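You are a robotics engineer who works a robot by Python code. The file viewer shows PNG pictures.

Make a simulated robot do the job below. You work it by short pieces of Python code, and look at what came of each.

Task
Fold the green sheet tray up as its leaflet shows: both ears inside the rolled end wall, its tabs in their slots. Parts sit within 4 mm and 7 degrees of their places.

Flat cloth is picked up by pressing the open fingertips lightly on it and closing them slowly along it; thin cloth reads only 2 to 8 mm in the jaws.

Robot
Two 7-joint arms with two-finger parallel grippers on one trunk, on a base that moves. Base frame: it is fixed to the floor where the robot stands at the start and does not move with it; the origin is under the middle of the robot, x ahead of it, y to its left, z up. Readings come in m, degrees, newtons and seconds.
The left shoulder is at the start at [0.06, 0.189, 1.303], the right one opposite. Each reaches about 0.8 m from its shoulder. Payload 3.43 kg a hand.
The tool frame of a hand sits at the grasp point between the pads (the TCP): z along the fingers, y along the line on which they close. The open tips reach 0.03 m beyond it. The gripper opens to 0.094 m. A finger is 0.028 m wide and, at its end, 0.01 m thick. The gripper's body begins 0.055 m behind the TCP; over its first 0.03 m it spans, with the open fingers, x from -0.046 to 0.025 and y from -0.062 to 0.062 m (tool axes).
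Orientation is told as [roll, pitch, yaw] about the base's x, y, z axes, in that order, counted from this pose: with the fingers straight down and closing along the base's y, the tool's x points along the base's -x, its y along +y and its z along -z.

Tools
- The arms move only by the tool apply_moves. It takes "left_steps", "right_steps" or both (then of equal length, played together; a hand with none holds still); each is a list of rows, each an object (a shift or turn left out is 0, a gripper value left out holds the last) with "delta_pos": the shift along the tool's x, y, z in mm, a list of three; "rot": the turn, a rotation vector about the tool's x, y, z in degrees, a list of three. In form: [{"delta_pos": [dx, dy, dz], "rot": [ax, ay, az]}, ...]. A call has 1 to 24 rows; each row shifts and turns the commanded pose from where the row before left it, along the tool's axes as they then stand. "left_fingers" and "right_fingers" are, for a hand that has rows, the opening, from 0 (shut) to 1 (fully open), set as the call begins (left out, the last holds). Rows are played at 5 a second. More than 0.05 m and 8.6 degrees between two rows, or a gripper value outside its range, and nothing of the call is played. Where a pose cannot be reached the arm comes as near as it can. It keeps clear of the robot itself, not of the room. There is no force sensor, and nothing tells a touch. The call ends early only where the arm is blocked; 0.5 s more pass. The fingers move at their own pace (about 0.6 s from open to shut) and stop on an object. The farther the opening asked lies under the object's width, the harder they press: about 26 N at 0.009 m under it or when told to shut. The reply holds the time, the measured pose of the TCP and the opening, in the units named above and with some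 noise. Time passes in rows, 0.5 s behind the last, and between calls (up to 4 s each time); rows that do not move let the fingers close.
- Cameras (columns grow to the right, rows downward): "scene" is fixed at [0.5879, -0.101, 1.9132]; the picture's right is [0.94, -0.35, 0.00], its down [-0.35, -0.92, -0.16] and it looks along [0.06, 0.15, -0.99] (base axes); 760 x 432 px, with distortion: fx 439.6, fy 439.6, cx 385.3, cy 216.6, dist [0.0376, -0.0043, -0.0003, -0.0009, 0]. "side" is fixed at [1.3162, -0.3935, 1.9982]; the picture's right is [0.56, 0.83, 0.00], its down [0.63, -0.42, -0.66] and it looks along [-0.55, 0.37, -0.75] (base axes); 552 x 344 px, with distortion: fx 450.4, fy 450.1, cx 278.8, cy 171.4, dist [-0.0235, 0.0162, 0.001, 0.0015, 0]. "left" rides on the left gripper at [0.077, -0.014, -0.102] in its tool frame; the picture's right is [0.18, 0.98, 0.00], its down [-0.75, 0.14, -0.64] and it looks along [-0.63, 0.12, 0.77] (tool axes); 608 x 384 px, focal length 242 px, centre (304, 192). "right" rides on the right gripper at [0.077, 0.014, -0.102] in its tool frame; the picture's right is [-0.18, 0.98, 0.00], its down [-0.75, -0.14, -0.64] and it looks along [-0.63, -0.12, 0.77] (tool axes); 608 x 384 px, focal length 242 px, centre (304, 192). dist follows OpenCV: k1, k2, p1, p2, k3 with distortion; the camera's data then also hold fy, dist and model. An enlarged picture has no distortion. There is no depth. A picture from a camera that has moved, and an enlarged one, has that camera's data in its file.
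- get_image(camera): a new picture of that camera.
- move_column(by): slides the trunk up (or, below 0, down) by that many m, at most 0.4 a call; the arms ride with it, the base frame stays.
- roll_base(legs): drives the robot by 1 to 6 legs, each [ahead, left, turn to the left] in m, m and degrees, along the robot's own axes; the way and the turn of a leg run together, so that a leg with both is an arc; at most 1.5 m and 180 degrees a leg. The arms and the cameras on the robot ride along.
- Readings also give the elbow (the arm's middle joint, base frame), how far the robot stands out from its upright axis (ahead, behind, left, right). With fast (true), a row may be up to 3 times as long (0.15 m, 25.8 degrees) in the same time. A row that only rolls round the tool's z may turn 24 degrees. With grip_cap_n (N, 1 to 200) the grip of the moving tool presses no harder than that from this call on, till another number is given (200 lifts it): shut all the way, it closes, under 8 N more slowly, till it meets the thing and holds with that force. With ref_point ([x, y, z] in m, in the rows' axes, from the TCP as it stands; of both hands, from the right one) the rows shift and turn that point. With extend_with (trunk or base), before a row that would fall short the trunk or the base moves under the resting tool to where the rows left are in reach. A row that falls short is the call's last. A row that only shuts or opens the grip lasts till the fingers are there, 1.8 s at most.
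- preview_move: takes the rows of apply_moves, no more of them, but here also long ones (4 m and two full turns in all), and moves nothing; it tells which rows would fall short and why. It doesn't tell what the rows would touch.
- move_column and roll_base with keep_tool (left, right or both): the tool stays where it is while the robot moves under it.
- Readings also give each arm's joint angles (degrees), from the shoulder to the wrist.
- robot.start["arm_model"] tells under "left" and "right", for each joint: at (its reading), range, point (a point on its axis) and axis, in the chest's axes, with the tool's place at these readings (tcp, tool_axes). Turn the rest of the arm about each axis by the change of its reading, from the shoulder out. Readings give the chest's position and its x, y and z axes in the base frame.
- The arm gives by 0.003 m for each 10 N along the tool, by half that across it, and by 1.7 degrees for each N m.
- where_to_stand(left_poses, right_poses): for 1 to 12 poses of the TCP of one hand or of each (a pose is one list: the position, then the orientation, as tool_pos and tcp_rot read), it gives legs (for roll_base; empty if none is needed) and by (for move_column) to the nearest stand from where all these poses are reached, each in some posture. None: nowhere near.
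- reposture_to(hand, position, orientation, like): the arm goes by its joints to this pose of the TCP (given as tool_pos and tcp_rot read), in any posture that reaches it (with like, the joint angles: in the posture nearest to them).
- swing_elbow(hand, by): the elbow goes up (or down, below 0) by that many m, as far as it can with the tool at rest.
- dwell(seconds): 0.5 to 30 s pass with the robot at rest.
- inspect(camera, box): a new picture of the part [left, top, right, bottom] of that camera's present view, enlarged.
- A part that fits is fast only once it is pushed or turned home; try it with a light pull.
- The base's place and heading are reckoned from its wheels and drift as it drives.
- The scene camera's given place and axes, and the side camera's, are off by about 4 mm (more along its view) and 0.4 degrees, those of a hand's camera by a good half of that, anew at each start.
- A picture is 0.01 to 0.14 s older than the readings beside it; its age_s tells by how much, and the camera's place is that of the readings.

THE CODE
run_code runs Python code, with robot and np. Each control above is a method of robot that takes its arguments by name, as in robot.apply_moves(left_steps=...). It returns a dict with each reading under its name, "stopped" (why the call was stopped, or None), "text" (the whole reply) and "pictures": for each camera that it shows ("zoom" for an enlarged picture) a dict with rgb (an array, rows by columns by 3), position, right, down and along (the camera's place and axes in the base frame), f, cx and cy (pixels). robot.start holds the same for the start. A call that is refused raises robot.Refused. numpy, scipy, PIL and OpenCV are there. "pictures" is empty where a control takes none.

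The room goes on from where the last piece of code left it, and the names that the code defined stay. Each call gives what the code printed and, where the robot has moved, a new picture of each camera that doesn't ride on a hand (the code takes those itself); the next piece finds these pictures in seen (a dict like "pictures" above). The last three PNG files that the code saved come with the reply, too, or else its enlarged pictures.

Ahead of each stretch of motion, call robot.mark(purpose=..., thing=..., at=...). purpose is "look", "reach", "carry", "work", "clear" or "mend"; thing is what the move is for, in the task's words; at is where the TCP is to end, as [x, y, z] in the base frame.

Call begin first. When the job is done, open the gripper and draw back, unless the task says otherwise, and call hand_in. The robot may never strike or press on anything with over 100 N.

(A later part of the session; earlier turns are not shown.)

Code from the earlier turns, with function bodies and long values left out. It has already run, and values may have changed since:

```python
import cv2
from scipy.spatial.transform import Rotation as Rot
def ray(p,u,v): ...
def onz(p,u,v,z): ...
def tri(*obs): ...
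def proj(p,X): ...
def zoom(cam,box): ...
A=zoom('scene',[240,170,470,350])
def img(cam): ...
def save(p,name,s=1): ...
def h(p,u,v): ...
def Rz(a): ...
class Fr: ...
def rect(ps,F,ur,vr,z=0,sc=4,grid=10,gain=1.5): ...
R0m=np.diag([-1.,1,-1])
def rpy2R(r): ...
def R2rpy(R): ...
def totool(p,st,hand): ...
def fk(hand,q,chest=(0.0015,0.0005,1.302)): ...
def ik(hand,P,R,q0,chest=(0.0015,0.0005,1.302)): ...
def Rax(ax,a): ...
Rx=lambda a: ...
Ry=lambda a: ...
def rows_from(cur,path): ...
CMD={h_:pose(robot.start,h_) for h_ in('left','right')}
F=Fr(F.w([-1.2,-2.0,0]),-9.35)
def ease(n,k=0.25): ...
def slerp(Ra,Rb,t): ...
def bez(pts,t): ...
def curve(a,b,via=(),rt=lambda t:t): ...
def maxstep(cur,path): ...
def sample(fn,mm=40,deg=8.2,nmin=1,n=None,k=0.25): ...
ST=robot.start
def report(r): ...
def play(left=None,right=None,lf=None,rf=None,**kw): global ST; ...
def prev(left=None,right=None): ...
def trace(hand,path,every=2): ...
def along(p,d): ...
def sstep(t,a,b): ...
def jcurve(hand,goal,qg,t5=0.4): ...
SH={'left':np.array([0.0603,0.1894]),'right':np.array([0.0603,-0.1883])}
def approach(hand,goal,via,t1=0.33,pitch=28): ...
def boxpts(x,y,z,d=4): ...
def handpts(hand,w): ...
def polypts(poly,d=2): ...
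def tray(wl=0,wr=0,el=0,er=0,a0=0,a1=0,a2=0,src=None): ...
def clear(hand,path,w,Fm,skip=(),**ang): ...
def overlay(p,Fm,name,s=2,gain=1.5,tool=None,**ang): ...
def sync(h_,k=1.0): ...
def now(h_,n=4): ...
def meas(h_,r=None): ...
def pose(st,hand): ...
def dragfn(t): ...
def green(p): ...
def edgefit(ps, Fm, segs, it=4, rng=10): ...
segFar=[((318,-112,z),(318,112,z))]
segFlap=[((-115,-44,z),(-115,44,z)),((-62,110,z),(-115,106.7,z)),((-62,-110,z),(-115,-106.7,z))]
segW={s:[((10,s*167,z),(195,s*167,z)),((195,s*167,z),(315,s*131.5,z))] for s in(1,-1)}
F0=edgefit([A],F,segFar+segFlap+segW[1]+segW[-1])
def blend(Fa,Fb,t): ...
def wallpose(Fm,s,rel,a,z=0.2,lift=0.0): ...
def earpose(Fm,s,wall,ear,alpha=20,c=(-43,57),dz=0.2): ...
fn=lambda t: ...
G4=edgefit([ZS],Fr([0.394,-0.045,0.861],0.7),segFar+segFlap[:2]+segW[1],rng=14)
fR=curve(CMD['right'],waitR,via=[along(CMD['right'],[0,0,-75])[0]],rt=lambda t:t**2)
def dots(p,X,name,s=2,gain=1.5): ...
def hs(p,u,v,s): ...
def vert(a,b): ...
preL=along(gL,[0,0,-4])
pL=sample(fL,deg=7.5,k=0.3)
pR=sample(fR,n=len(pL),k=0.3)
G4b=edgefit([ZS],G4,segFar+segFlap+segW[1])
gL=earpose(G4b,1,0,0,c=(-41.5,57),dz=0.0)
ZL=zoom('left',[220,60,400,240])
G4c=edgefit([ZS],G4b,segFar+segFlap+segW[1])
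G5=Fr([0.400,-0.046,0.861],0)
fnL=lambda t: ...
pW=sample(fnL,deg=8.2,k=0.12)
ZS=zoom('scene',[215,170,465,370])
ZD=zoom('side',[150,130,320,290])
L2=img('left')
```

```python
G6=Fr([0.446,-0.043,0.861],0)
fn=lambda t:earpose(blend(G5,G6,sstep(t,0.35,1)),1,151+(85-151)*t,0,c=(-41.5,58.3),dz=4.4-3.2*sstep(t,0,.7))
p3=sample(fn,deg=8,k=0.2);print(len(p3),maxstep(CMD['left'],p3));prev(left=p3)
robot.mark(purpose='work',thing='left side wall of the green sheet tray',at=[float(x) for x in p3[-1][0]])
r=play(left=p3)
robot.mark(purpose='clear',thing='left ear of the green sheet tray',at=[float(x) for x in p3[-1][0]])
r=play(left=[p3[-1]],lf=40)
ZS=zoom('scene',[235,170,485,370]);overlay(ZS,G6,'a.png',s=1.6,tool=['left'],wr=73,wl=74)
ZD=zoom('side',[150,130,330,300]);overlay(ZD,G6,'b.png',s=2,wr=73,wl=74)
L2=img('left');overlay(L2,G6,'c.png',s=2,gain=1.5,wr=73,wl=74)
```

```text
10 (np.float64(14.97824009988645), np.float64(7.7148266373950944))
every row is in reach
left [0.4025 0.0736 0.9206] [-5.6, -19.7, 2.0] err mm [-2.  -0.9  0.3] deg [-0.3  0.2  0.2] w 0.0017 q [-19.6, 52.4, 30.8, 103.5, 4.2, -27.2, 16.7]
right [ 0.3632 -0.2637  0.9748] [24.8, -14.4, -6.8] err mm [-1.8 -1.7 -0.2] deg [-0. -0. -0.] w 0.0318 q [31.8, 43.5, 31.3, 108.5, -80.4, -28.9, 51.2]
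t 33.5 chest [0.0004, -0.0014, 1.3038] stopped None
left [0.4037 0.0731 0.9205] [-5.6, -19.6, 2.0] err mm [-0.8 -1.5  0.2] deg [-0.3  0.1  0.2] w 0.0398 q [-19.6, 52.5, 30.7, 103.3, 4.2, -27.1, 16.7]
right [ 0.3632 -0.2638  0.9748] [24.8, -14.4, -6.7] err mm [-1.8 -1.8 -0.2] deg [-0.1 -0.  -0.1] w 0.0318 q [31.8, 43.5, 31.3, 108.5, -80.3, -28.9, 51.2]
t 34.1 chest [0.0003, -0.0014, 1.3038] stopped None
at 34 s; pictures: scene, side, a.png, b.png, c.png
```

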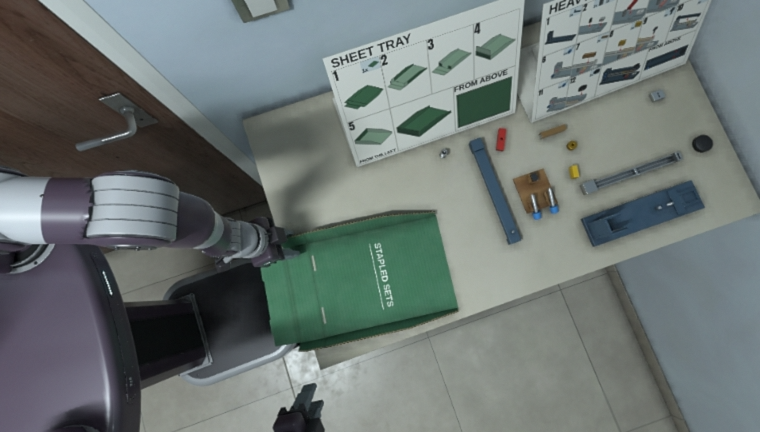

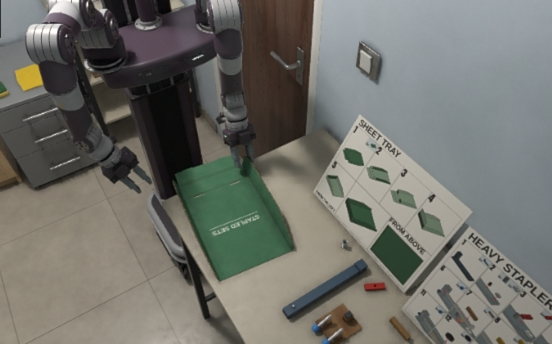

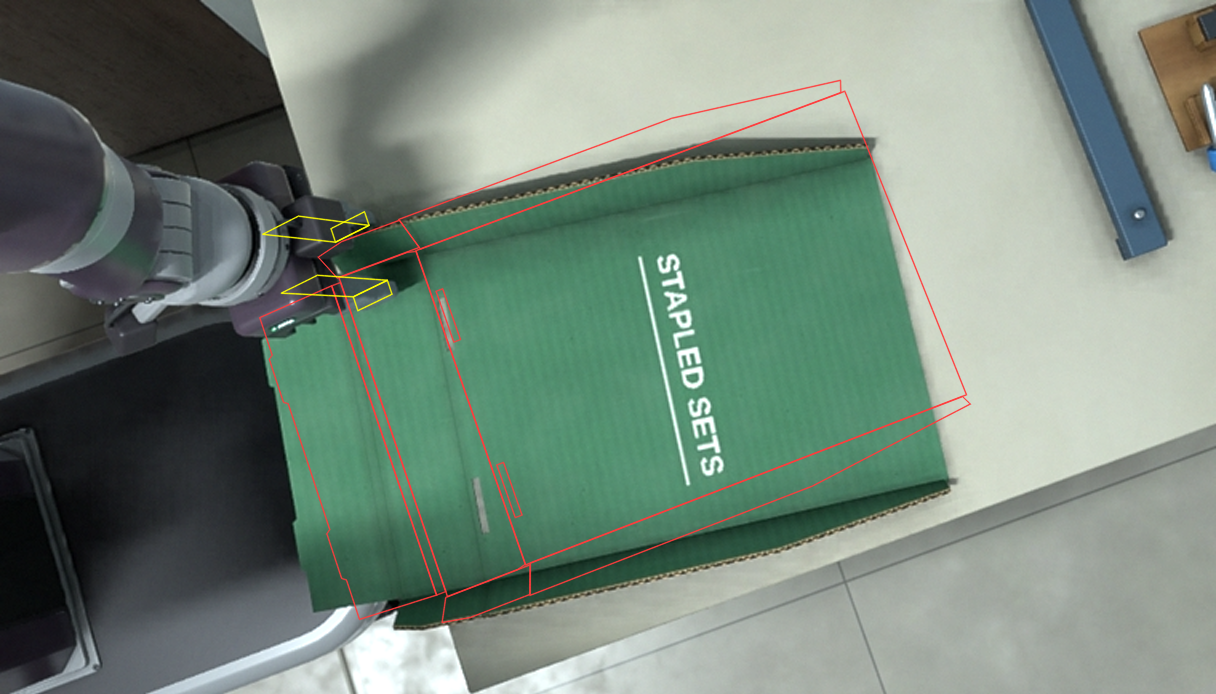

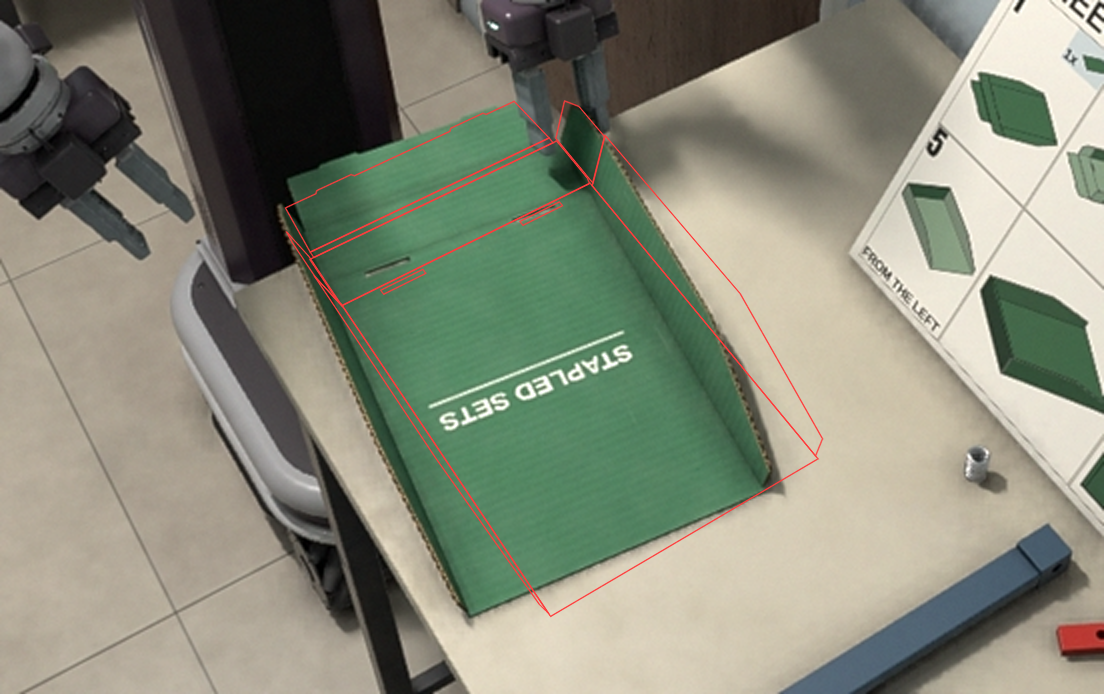

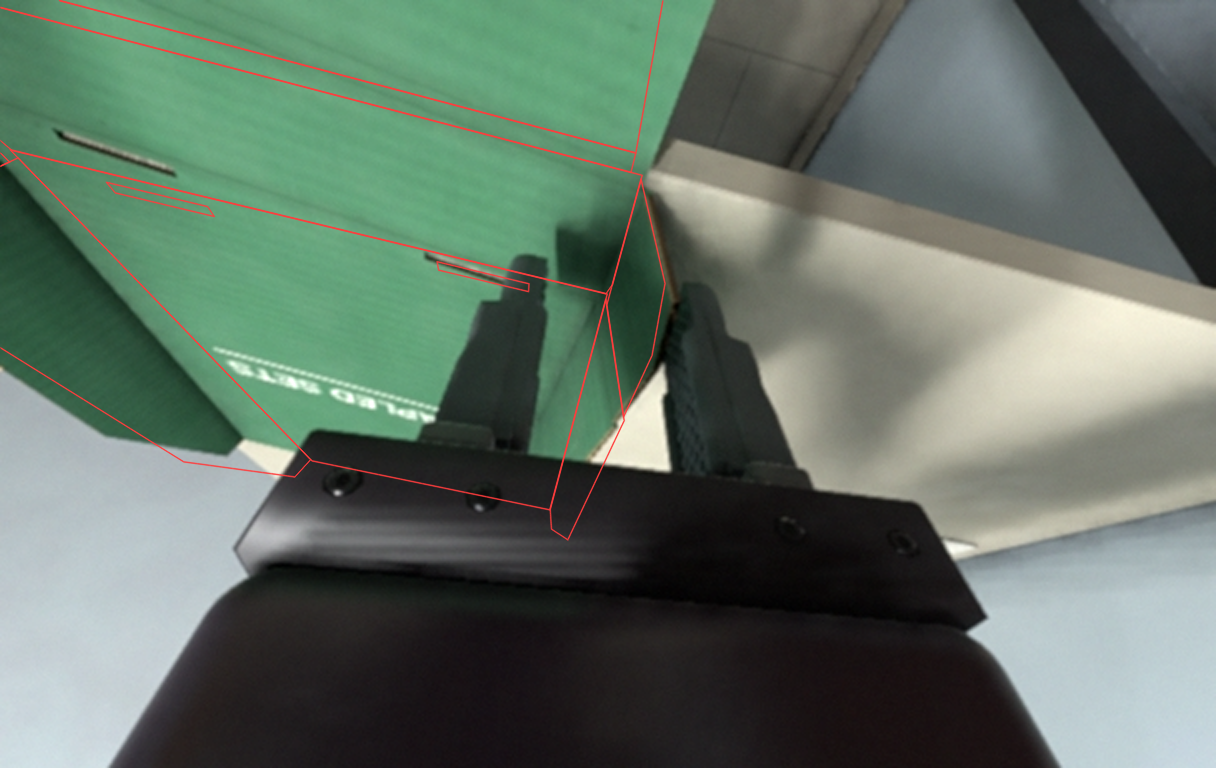

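```python
print(ST['robot x, y, heading'])
G7=edgefit([ZS],Fr([0.428,-0.045,0.861],-8.5),segFar+[segFlap[0],segFlap[2]],rng=14);print(G7.o,G7.yaw)
def slots(p,Fm):
    out=[];a=p['rgb'].astype(float);g=green(p)
    for sg in(1,-1):
        q=proj(p,Fm.w([(-6,36*sg,0),(19,36*sg,0),(19,89*sg,0),(-6,89*sg,0)]));m=np.zeros(g.shape,np.uint8);cv2.fillPoly(m,[q.astype(np.int32)],1)
        w=np.clip(np.median(g[m>0])*0.6-g,0,None)*m;yy,xx=np.mgrid[:g.shape[0],:g.shape[1]]
        out.append(onz(p,(w*xx).sum()/w.sum(),(w*yy).sum()/w.sum(),0.861))
    return np.array(out)
sl=slots(ZS,G7);print(G7.l(sl));print('ref',F.l(slots(A,F)),F0.l(slots(A,F0)))
overlay(ZS,G7,'a.png',s=1.6,tool=['left'],wr=73,wl=74)
overlay(ZD,G7,'b.png',s=2,wr=73,wl=74)
Z=zoom('scene',[260,370,360,432]);overlay(Z,None,'c.png',s=1.5,tool=['right'])
```

```text
[0.0018, 0.0012, 0.2]
fit [4.885  0.0116 0.2613] 59 0.5027922170066438
[ 0.4329 -0.045   0.861 ] -8.23873432100146
[[  7.4812  61.3427   0.    ]
 [  7.1353 -63.3763   0.    ]]
ref [[  6.1592  62.9691   0.    ]
 [  5.9006 -63.2609   0.    ]] [[  7.133   62.7517   0.    ]
 [  7.1506 -63.4796   0.    ]]
at 34 s; pictures: a.png, b.png, c.png
```

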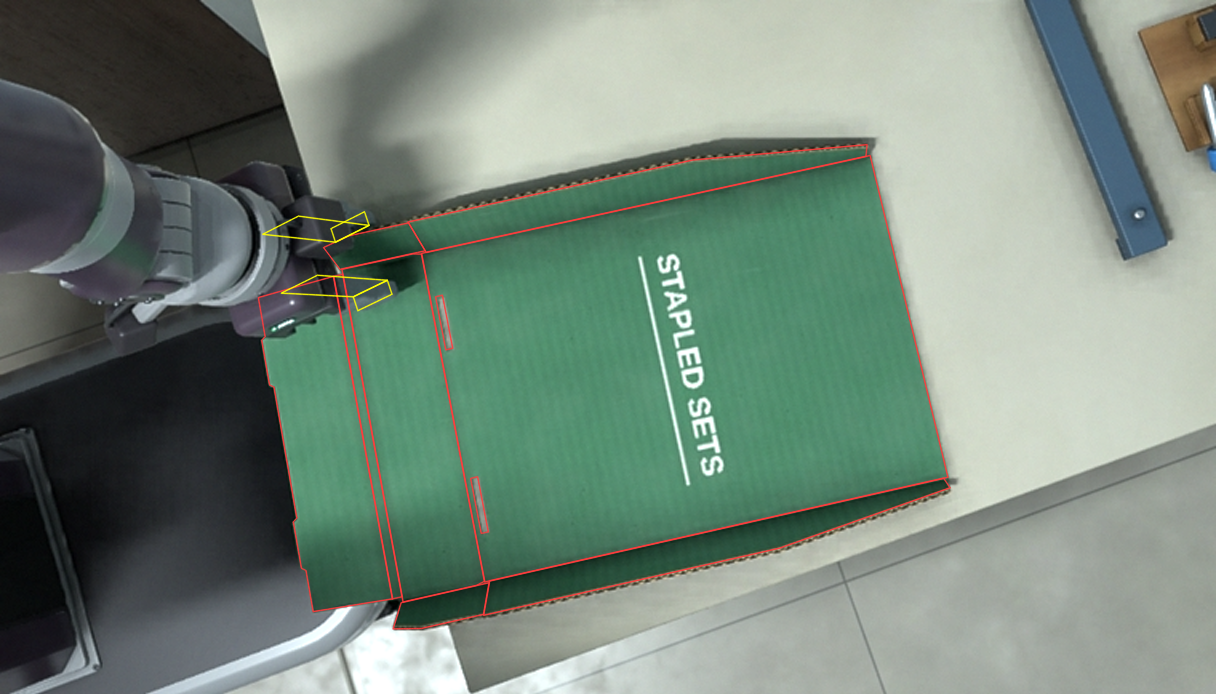

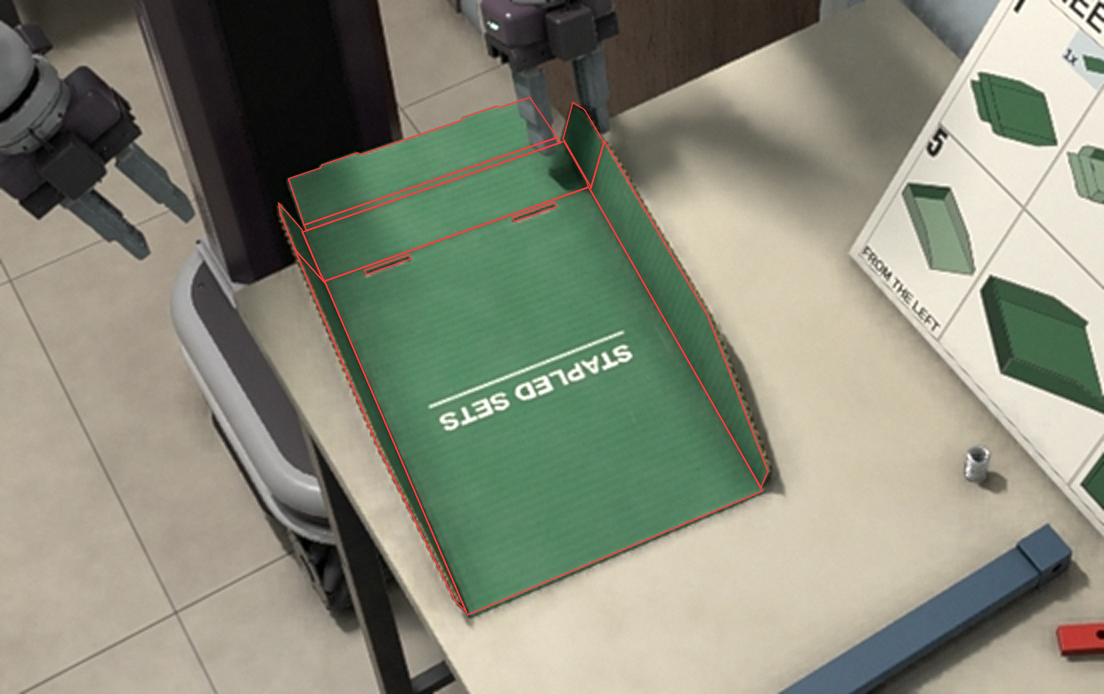

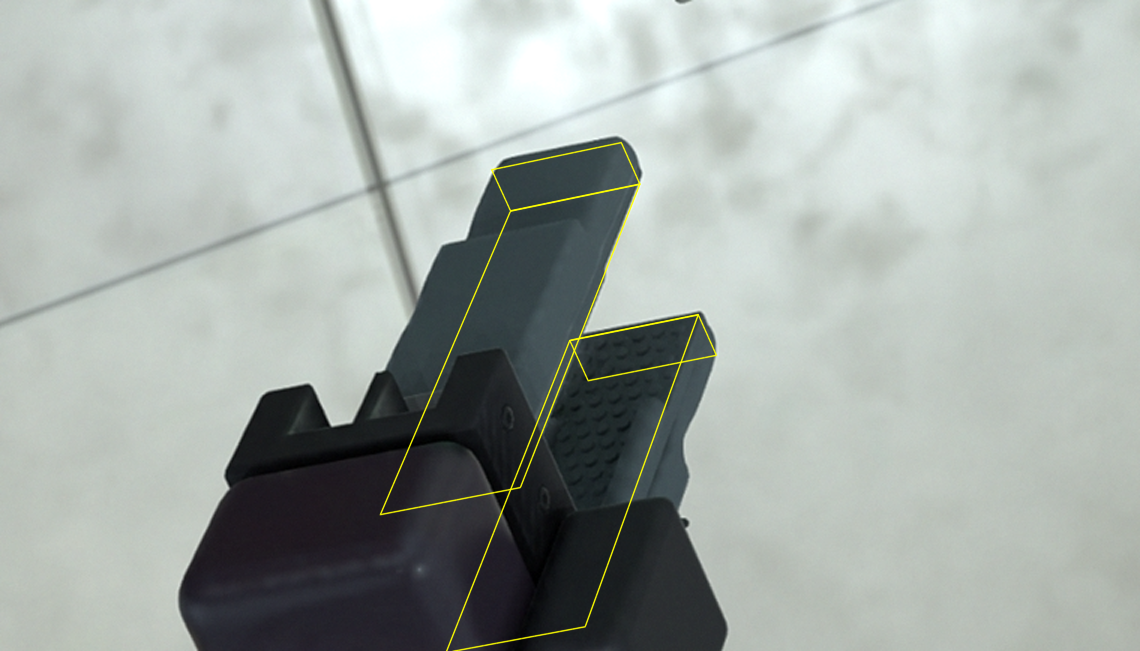

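```python
def lean_of(R):
    w=-R[:,2];a=np.degrees(np.arccos(w[2]));n=np.linalg.norm(w[:2]);l=w[:2]/n*a if n>1e-9 else np.zeros(2)
    Rt=leanR(l);Y=Rt.T@R@R0m;return l,np.degrees(np.arctan2(Y[1,0],Y[0,0]))
def leanR(l): return Rot.from_rotvec(np.radians([-l[1],l[0],0])).as_matrix()
def mk(l,yaw): return leanR(l)@Rz(yaw)@R0m
def plane(hand,P):
    d=P[:2]-SH[hand];d=d/np.linalg.norm(d);return d,np.array([-d[1],d[0]])
def crossing(hand,goal,via,ta,tb,tp,yaw1=None,over=0,a=None,ty=(0,1)):
    a=a or CMD[hand];l0,y0=lean_of(a[1]);l1,y1=lean_of(goal[1]);y1=y1 if yaw1 is None else yaw1
    d0,n0=plane(hand,a[0]);d1,n1=plane(hand,goal[0])
    def fn(t):
        P=bez([a[0],*via,goal[0]],t);d,n=plane(hand,P)
        p=l0@d0+(l1@d1-l0@d0)*sstep(t,*tp)+over*np.sin(np.pi*np.clip((t-tp[0])/(1-tp[0]),0,1)**1.5)**2
        lat=(l0@n0)*(1-sstep(t,0,ta))+(l1@n1)*sstep(t,tb,1)
        return P,mk(d*p+n*lat,y0+(y1-y0)*np.clip((t-ty[0])/(ty[1]-ty[0]),0,1))
    return fn
sync('left',0.8);sync('right',0.8)
cE=(-46.5,63)
eL=earpose(G7,1,73.5,0,alpha=0,c=cE);eR=earpose(G7,-1,73,0,alpha=0,c=cE)
fL=crossing('left',eL,[],0.2,0.55,(0,0.65))
fR=crossing('right',eR,[np.array([0.40,-0.19,0.99]),np.array([0.405,-0.175,1.01]),along(eR,[0,0,-45])[0]],0.36,0.58,(0.18,0.68),over=2)
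pR=sample(fR,deg=8.4,k=0.08);pL=sample(fL,n=len(pR),k=0.1);print(len(pR))
trace('left',pL,2);trace('right',pR,1)
clear('left',sample(fL,n=30),36,G7,wl=73.5,wr=73);clear('right',sample(fR,n=50),32,G7,wl=73.5,wr=73)
G8=Fr([0.452,-0.045,0.861],2)
prev(pL+[earpose(G8,1,73.5,e,alpha=0,c=cE) for e in(80,158,80,80,80)],pR+[earpose(G8,-1,73,e,alpha=0,c=cE) for e in(0,0,0,0,0)])
prev(None,pR+[earpose(G8,-1,73,e,alpha=0,c=cE) for e in(0,80,158,80)])
```

```text
13
left 0 [-19.  59.  20. 110.   3. -29.  17.] 0.0 0.0 tcp [0.404 0.074 0.92 ] wr [0.335 0.092 1.113] el [0.34  0.09  1.385]
left 2 [-18.  60.  15. 111.  -0. -22.  17.] 0.0 0.0 tcp [0.404 0.077 0.921] wr [0.35  0.095 1.118] el [0.345 0.096 1.39 ]
left 4 [-17.  60.  14. 107.  -0. -10.  15.] 0.0 0.0 tcp [0.405 0.08  0.921] wr [0.373 0.09  1.123] el [0.345 0.099 1.394]
left 6 [-17.  60.  14. 103.  -3.  -1.  16.] 0.0 0.0 tcp [0.405 0.083 0.921] wr [0.393 0.087 1.126] el [0.346 0.101 1.394]
left 8 [-14.  52.  29.  92.  46.   7. -37.] 0.0 0.0 tcp [0.405 0.086 0.921] wr [0.402 0.104 1.125] el [0.339 0.119 1.39 ]
left 10 [ -8.  58.  20.  97.  71.  14. -69.] 0.0 0.0 tcp [0.405 0.089 0.921] wr [0.411 0.136 1.121] el [0.353 0.144 1.387]
left 12 [ -6.  61.  16.  99.  73.  17. -74.] 0.0 0.0 tcp [0.406 0.091 0.922] wr [0.414 0.148 1.118] el [0.358 0.154 1.385]
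right 0 [ 28.  49.  20. 115. -76. -28.  50.] 0.0 0.0 tcp [ 0.371 -0.249  0.978] wr [ 0.319 -0.327  1.16 ] el [ 0.307 -0.321  1.433]
right 1 [ 20.  48.  17. 119. -64. -23.  48.] 0.0 0.0 tcp [ 0.38  -0.23   0.983] wr [ 0.335 -0.289  1.174] el [ 0.319 -0.284  1.446]
right 2 [ 11.  45.  18. 119. -42. -16.  36.] 0.0 0.0 tcp [ 0.386 -0.215  0.987] wr [ 0.347 -0.246  1.186] el [ 0.324 -0.241  1.457]
right 3 [  4.  45.  17. 119. -13. -11.  14.] 0.0 0.0 tcp [ 0.39  -0.203  0.989] wr [ 0.356 -0.21   1.191] el [ 0.326 -0.208  1.462]
right 4 [  1.  45.  15. 119.   0.  -8.   4.] 0.0 0.0 tcp [ 0.391 -0.194  0.99 ] wr [ 0.363 -0.194  1.193] el [ 0.328 -0.193  1.463]
right 5 [ -0.  46.  15. 118.   0.  -4.   6.] 0.0 0.0 tcp [ 0.39  -0.188  0.988] wr [ 0.37  -0.188  1.192] el [ 0.329 -0.188  1.461]
right 6 [ -1.  47.  15. 116.   1.  -2.   7.] 0.0 0.0 tcp [ 0.388 -0.183  0.983] wr [ 0.375 -0.183  1.188] el [ 0.331 -0.184  1.457]
right 7 [ -2.  53.   7. 120. -18.  -2.  26.] 0.0 0.0 tcp [ 0.384 -0.18   0.977] wr [ 0.377 -0.182  1.182] el [ 0.339 -0.183  1.452]
right 8 [ -0.  57.   3. 122. -53.  -4.  59.] 0.0 0.0 tcp [ 0.379 -0.177  0.968] wr [ 0.374 -0.19   1.172] el [ 0.346 -0.19   1.443]
right 9 [  3.  55.   9. 118. -64.  -9.  69.] 0.0 0.0 tcp [ 0.375 -0.175  0.957] wr [ 0.369 -0.204  1.159] el [ 0.348 -0.203  1.431]
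right 10 [  5.  56.  13. 115. -68. -14.  69.] 0.0 0.0 tcp [ 0.371 -0.173  0.944] wr [ 0.363 -0.219  1.144] el [ 0.35  -0.217  1.416]
right 11 [  7.  59.  15. 113. -68. -18.  69.] 0.0 0.0 tcp [ 0.368 -0.17   0.93 ] wr [ 0.36  -0.227  1.127] el [ 0.354 -0.226  1.4  ]
right 12 [  7.  60.  15. 112. -68. -18.  68.] 0.0 0.0 tcp [ 0.368 -0.168  0.921] wr [ 0.36  -0.227  1.117] el [ 0.357 -0.227  1.39 ]
left {'f+/wallL': (29.5, 0), 'f+/earL': (3.3, 0), 'f+/outer': (29.4, 0), 'f+/table': (25.9, 29), 'f-/earL': (15.4, 17), 'f-/outer': (29.1, 0), 'f-/strip': (29.8, 10)}
right {'f+/earR': (16.2, 40), 'f-/earR': (15.5, 42), 'f-/table': (27.2, 49)}
every row is in reach
right hand would fall short: row 15, 16, 17 (row 15: joint 7 at its end (1 is at the shoulder); short by 0.017 m and 22.0 degrees; another posture of the arm reaches the last pose; with extend_with the robot looks for a place from which the rows are in reach)
at 34 s; pictures: scene, side
```

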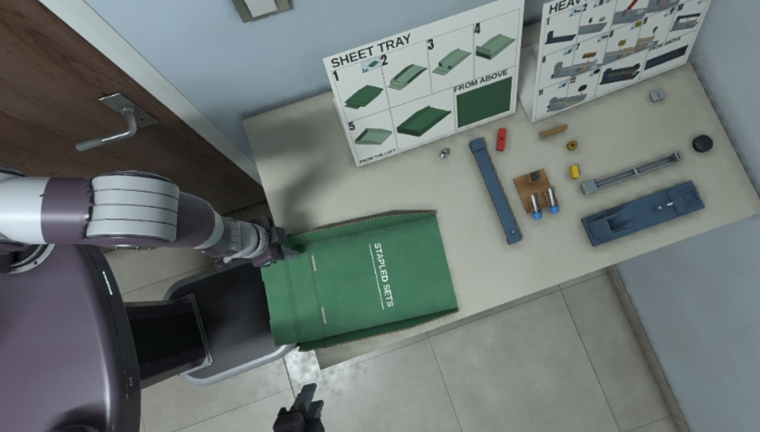

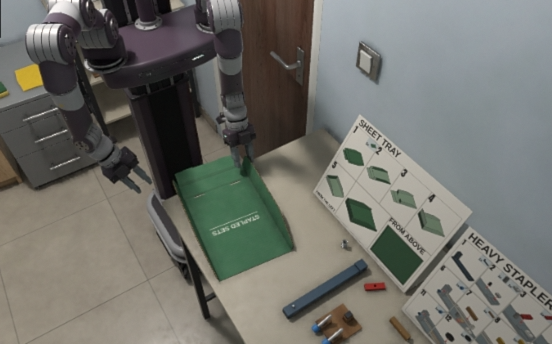

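```python
cER=(-42.5,63.5)
eR=earpose(G7,-1,73,0,alpha=-10,c=cER)
fR=crossing('right',eR,[np.array([0.41,-0.19,0.985]),np.array([0.41,-0.175,1.0]),along(eR,[0,0,-45])[0]],0.34,0.6,(0.12,0.64),over=-2)
pR=sample(fR,deg=8.4,k=0.08);pL=sample(fL,n=len(pR),k=0.1);print(len(pR))
pf=[earpose(G8,-1,73,e,alpha=-10,c=cER) for e in(0,40,80,120,160,80)]
trace('right',pR+pf,1)
clear('right',sample(fR,n=50),32,G7,wl=73.5,wr=73)
prev(None,pR+pf)
clear('right',pf[4:5],2,G8,skip=['earR'],wl=73.5,wr=73,er=160)
clear('left',[earpose(G8,1,73.5,159,alpha=0,c=cE)],2,G8,skip=['earL'],wl=73.5,wr=73,el=159)
```

```text
14
right 0 [ 28.  49.  20. 115. -76. -28.  50.] 0.0 0.0 tcp [ 0.371 -0.251  0.977] wr [ 0.319 -0.329  1.159] el [ 0.307 -0.323  1.431]
right 1 [ 20.  49.  17. 118. -65. -23.  48.] 0.0 0.0 tcp [ 0.382 -0.233  0.98 ] wr [ 0.337 -0.293  1.17 ] el [ 0.32  -0.287  1.443]
right 2 [ 12.  47.  17. 118. -49. -15.  41.] 0.0 0.0 tcp [ 0.39  -0.218  0.982] wr [ 0.353 -0.251  1.181] el [ 0.326 -0.245  1.453]
right 3 [  5.  44.  20. 114. -29.  -6.  29.] 0.0 0.0 tcp [ 0.395 -0.206  0.984] wr [ 0.369 -0.215  1.187] el [ 0.327 -0.211  1.457]
right 4 [  1.  47.  16. 114. -27.   0.  31.] 0.0 0.0 tcp [ 0.398 -0.197  0.985] wr [ 0.384 -0.197  1.189] el [ 0.331 -0.196  1.457]
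right 5 [  0.  48.  15. 112.  -0.   5.   5.] 0.0 0.0 tcp [ 0.398 -0.191  0.984] wr [ 0.396 -0.191  1.189] el [ 0.333 -0.191  1.454]
right 6 [ -1.  49.  15. 109.   0.  10.   6.] 0.0 0.0 tcp [ 0.397 -0.186  0.981] wr [ 0.405 -0.186  1.186] el [ 0.336 -0.187  1.449]
right 7 [ -1.  50.  15. 108.   0.  12.   7.] 0.0 0.0 tcp [ 0.394 -0.182  0.976] wr [ 0.408 -0.182  1.181] el [ 0.338 -0.184  1.444]
right 8 [ -1.  51.  15. 108.   4.  11.   3.] 0.0 0.0 tcp [ 0.39 -0.18  0.97] wr [ 0.406 -0.182  1.174] el [ 0.34  -0.184  1.439]
right 9 [  0.  51.  17. 106.  23.  11. -17.] 0.0 0.0 tcp [ 0.386 -0.178  0.962] wr [ 0.403 -0.193  1.166] el [ 0.342 -0.193  1.432]
right 10 [  3.  52.  19. 105.  41.  14. -38.] 0.0 0.0 tcp [ 0.381 -0.176  0.953] wr [ 0.4   -0.209  1.154] el [ 0.345 -0.206  1.421]
right 11 [  6.  56.  18. 104.  51.  17. -50.] 0.0 0.0 tcp [ 0.377 -0.174  0.942] wr [ 0.4   -0.224  1.139] el [ 0.35  -0.219  1.407]
right 12 [  7.  59.  16. 103.  55.  20. -55.] 0.0 0.0 tcp [ 0.373 -0.171  0.929] wr [ 0.399 -0.232  1.123] el [ 0.355 -0.227  1.392]
right 13 [  7.  61.  16. 102.  57.  20. -57.] 0.0 0.0 tcp [ 0.372 -0.169  0.922] wr [ 0.399 -0.232  1.115] el [ 0.358 -0.227  1.385]
right 14 [  7.  65.  13.  91.  33.  29. -41.] 0.0 0.0 tcp [ 0.414 -0.177  0.922] wr [ 0.452 -0.235  1.115] el [ 0.363 -0.225  1.373]
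right 15 [  6.  64.  14.  90.  45.  32. -11.] 0.0 0.0 tcp [ 0.424 -0.149  0.931] wr [ 0.454 -0.229  1.117] el [ 0.363 -0.22   1.374]
right 16 [ 5. 64. 14. 89. 57. 32. 19.] 0.0 0.0 tcp [ 0.45  -0.133  0.935] wr [ 0.46  -0.225  1.118] el [ 0.363 -0.217  1.373]
right 17 [ 5. 65. 13. 87. 66. 29. 52.] 0.0 0.0 tcp [ 0.481 -0.137  0.934] wr [ 0.467 -0.226  1.118] el [ 0.364 -0.217  1.37 ]
right 18 [ 6. 66. 13. 86. 69. 23. 88.] 0.0 0.0 tcp [ 0.502 -0.159  0.927] wr [ 0.471 -0.231  1.116] el [ 0.365 -0.221  1.367]
right 19 [ 5. 63. 17. 87. 56. 32. 20.] 0.0 0.0 tcp [ 0.45  -0.133  0.935] wr [ 0.46  -0.225  1.118] el [ 0.361 -0.217  1.372]
right {'f+/earR': (15.8, 39), 'f+/wallR': (29.8, 34), 'f-/earR': (15.6, 44), 'f-/table': (26.2, 49)}
every row is in reach
right {'f+/wallR': (0.3, 0), 'f-/wallR': (12.7, 0)}
left {'f+/wallL': (14.1, 0), 'f-/wallL': (1.7, 0)}
at 34 s; pictures: scene, side
```

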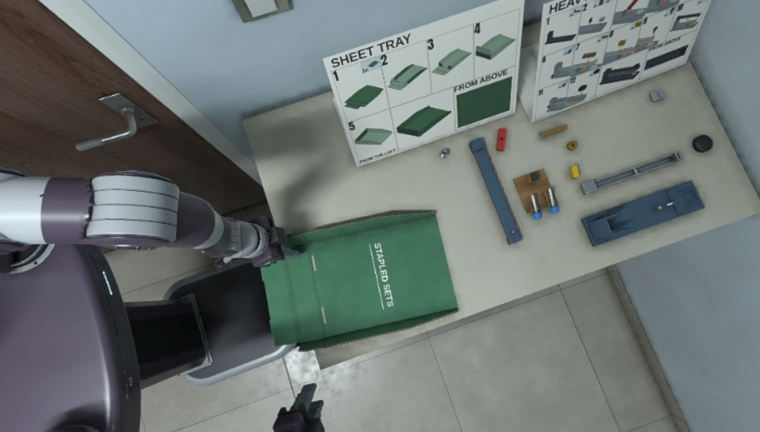

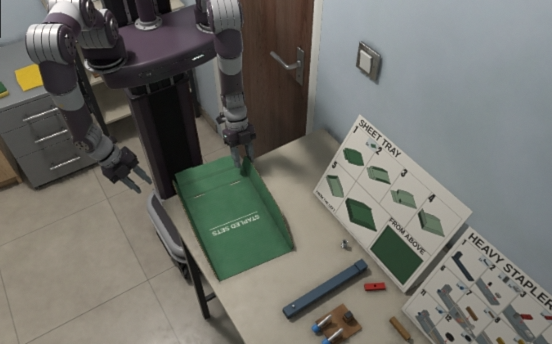

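```python
cER=(-44.5,65.3)
eR=earpose(G7,-1,73,0,alpha=-10,c=cER)
fR=crossing('right',eR,[np.array([0.41,-0.19,0.985]),np.array([0.41,-0.175,1.0]),along(eR,[0,0,-45])[0]],0.34,0.6,(0.12,0.64),over=-2)
cE=(-47.5,63.5);eL=earpose(G7,1,73.5,0,alpha=0,c=cE);fL=crossing('left',eL,[],0.2,0.55,(0,0.65))
pR=sample(fR,deg=8.4,k=0.08);pL=sample(fL,n=len(pR),k=0.1)
robot.mark(purpose='reach',thing='both ears of the green sheet tray',at=[float(x) for x in eL[0]])
r=play(pL,pR,lf=40,rf=32)
ZS=zoom('scene',[235,170,485,370]);G7b=edgefit([ZS],G7,segFar+[segFlap[0]]);print(G7b.o,G7b.yaw,G7.l(slots(ZS,G7)))
ZD=zoom('side',[150,130,330,300]);overlay(ZD,G7,'a.png',s=2,wr=73,wl=74)
ZL=zoom('left',[220,60,400,240]);overlay(ZL,G7,'b.png',s=1.5,gain=2,wr=73,wl=73.5)
ZR=zoom('right',[220,60,400,240]);overlay(ZR,G7,'c.png',s=1.5,gain=2,wr=73,wl=73.5)
```

```text
left [0.4051 0.0903 0.9223] [-16.4, 0.0, -8.2] err mm [ 0.5 -0.7  0.2] deg [ 0.1 -0.  -0. ] w 0.0398 q [-6.6, 38.6, 59.9, 66.6, 48.2, 22.3, -47.7]
right [ 0.37   -0.1678  0.9234] [17.5, 9.7, -4.7] err mm [-0.   1.  -0.3] deg [0.2 0.2 0.6] w 0.0318 q [7.0, 61.9, 13.4, 104.4, 58.7, 20.0, -59.5]
t 37.9 chest [0.0029, -0.0013, 1.3051] stopped None
numpy/_core/fromnumeric.py:3860: RuntimeWarning: Mean of empty slice.
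  return _methods._mean(a, axis=axis, dtype=dtype,
numpy/_core/_methods.py:144: RuntimeWarning: invalid value encountered in scalar divide
  ret = ret.dtype.type(ret / rcount)
fit [1163.4171 8003.7294   -0.1358] 0 nan
[1.5963 7.9587 0.861 ] -8.37453908547348 [[  7.4759  61.181    0.    ]
 [  7.0333 -64.5926   0.    ]]
at 38 s; pictures: scene, side, a.png, b.png, c.png
```

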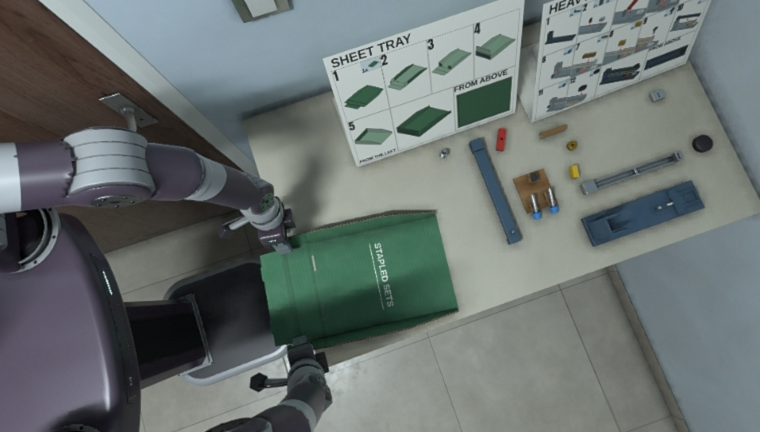

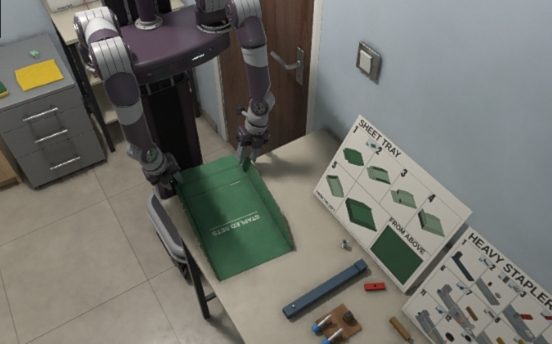

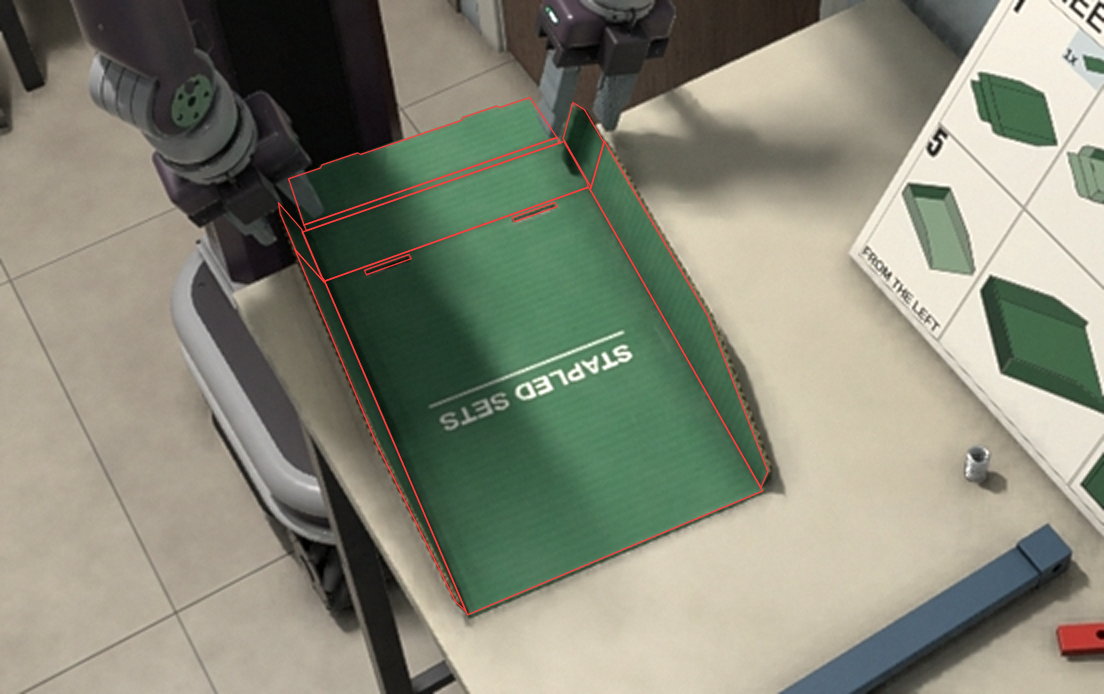

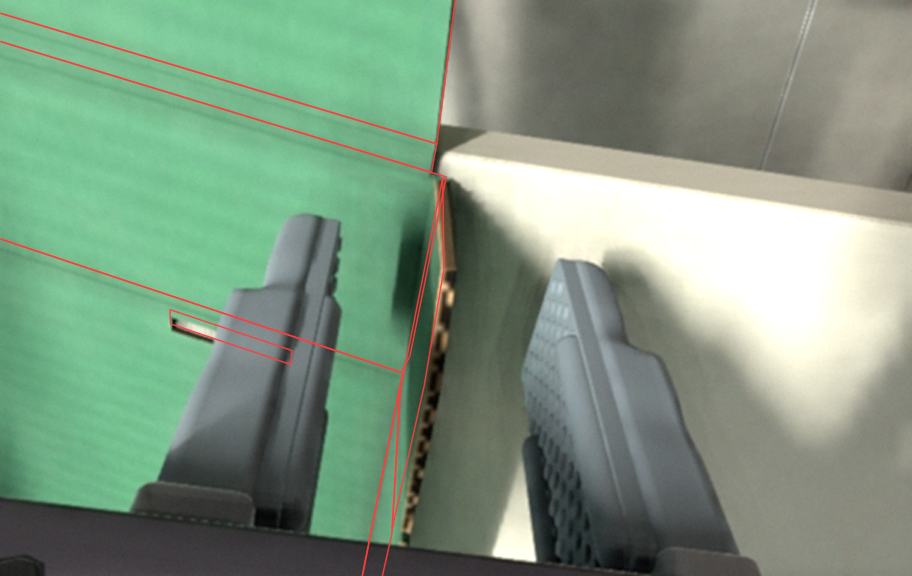

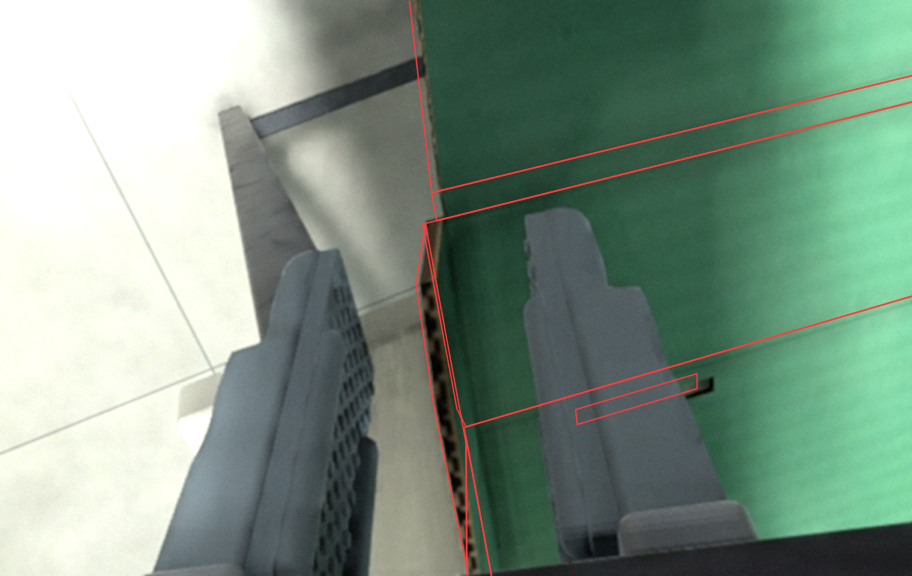

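```python
robot.mark(purpose='reach',thing='both ears of the green sheet tray',at=[float(x) for x in eL[0]])
r=play([eL],[eR],lf=0,rf=0)
fr=lambda t:blend(G7,G8,sstep(t,0,0.7))
fnL=lambda t:earpose(fr(t),1,73.5,158*t,alpha=0,c=cE,dz=0.2+0.6*sstep(t,0,.2))
fnR=lambda t:earpose(fr(t),-1,73,0,alpha=-10,c=cER,dz=0.2+0.3*sstep(t,0,.2))
pL=sample(fnL,deg=8.5,k=0.08);pR=sample(fnR,n=len(pL),k=0.08);print(len(pL))
prev(pL,pR)
ZD=zoom('side',[150,130,330,300]);overlay(ZD,G7,'a.png',s=2,wr=73,wl=74)
```

```text
left [0.4044 0.0913 0.9227] [-16.3, 0.0, -8.1] err mm [-0.2  0.2  0.6] deg [0.1 0.  0.2] w 0.0021 q [-6.5, 38.4, 60.0, 66.8, 48.2, 22.2, -47.6]
right [ 0.3702 -0.1684  0.9241] [17.4, 9.9, -4.9] err mm [0.2 0.5 0.4] deg [0.2 0.3 0.4] w 0.0019 q [7.1, 61.9, 13.2, 104.5, 58.3, 20.1, -59.0]
t 38.5 chest [0.0028, -0.0013, 1.3051] stopped None
23
every row is in reach
at 39 s; pictures: scene, side, a.png
```

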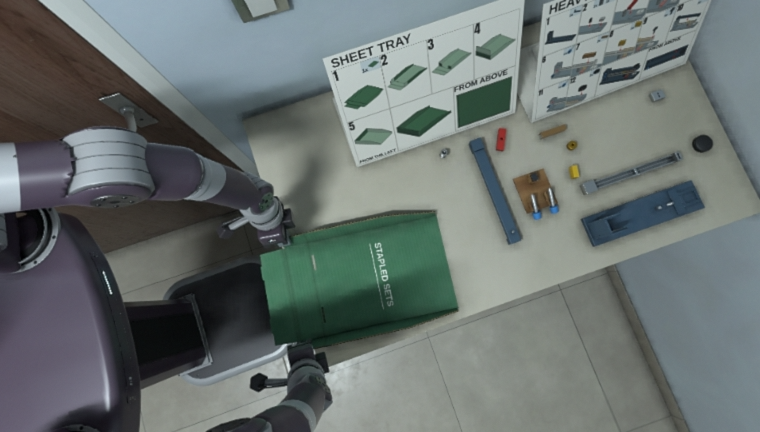

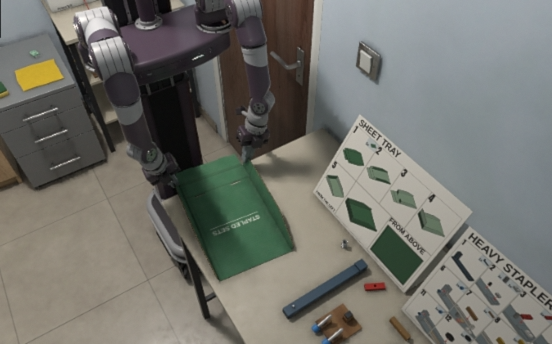

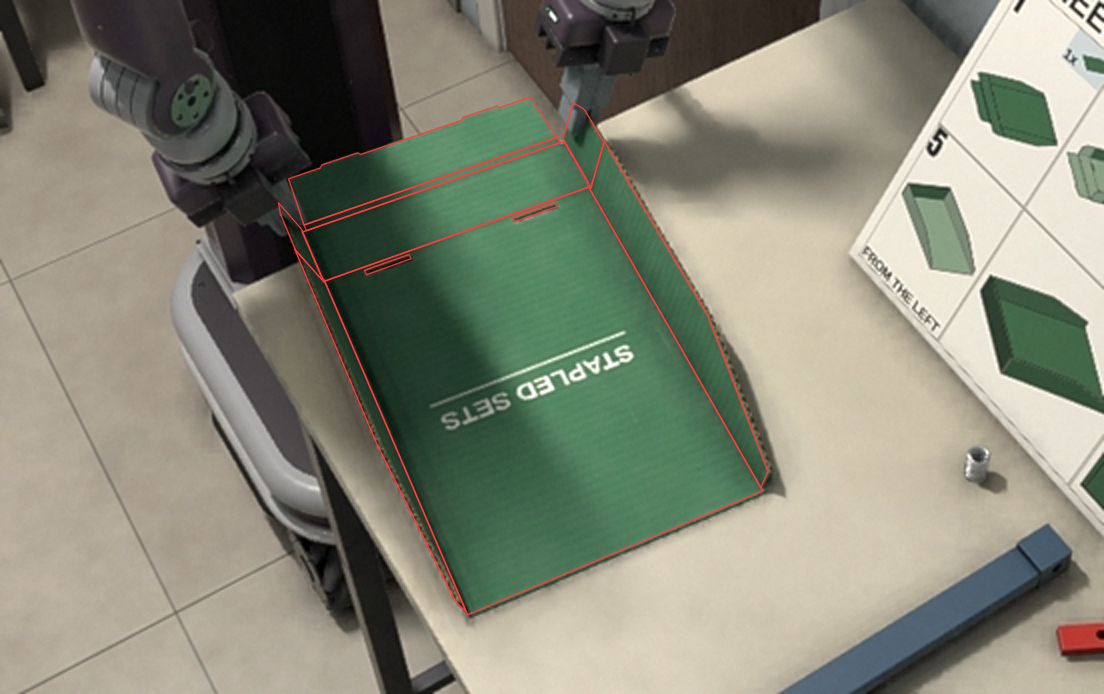

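```python
robot.mark(purpose='work',thing='left ear of the green sheet tray',at=[float(x) for x in pL[-1][0]])
r=play(pL,pR)
ZS=zoom('scene',[235,170,485,370]);overlay(ZS,G8,'a.png',s=1.6,tool=['left'],wr=73,wl=73.5,el=158)
ZD=zoom('side',[150,130,330,300]);overlay(ZD,G8,'b.png',s=2,wr=73,wl=73.5,el=158)
ZL=zoom('left',[180,40,440,240]);overlay(ZL,G8,'c.png',s=1.7,gain=2,wr=73,wl=73.5,el=158)
```

```text
left [0.4989 0.0685 0.9287] [15.1, 5.8, 160.5] err mm [ 0.5 -0.5  0.6] deg [ 0.3  0.1 -0.2] w 0.0015 q [-8.2, 69.4, 6.4, 83.3, 42.7, 23.9, 128.3]
right [ 0.4135 -0.1778  0.9246] [17.2, 9.8, 4.9] err mm [1.4 0.2 0.6] deg [-0.   0.2  0. ] w 0.0019 q [6.6, 68.3, 4.4, 97.0, 34.1, 27.4, -42.8]
t 43.5 chest [0.0034, -0.0014, 1.3051] stopped None
at 44 s; pictures: scene, side, a.png, b.png, c.png
```

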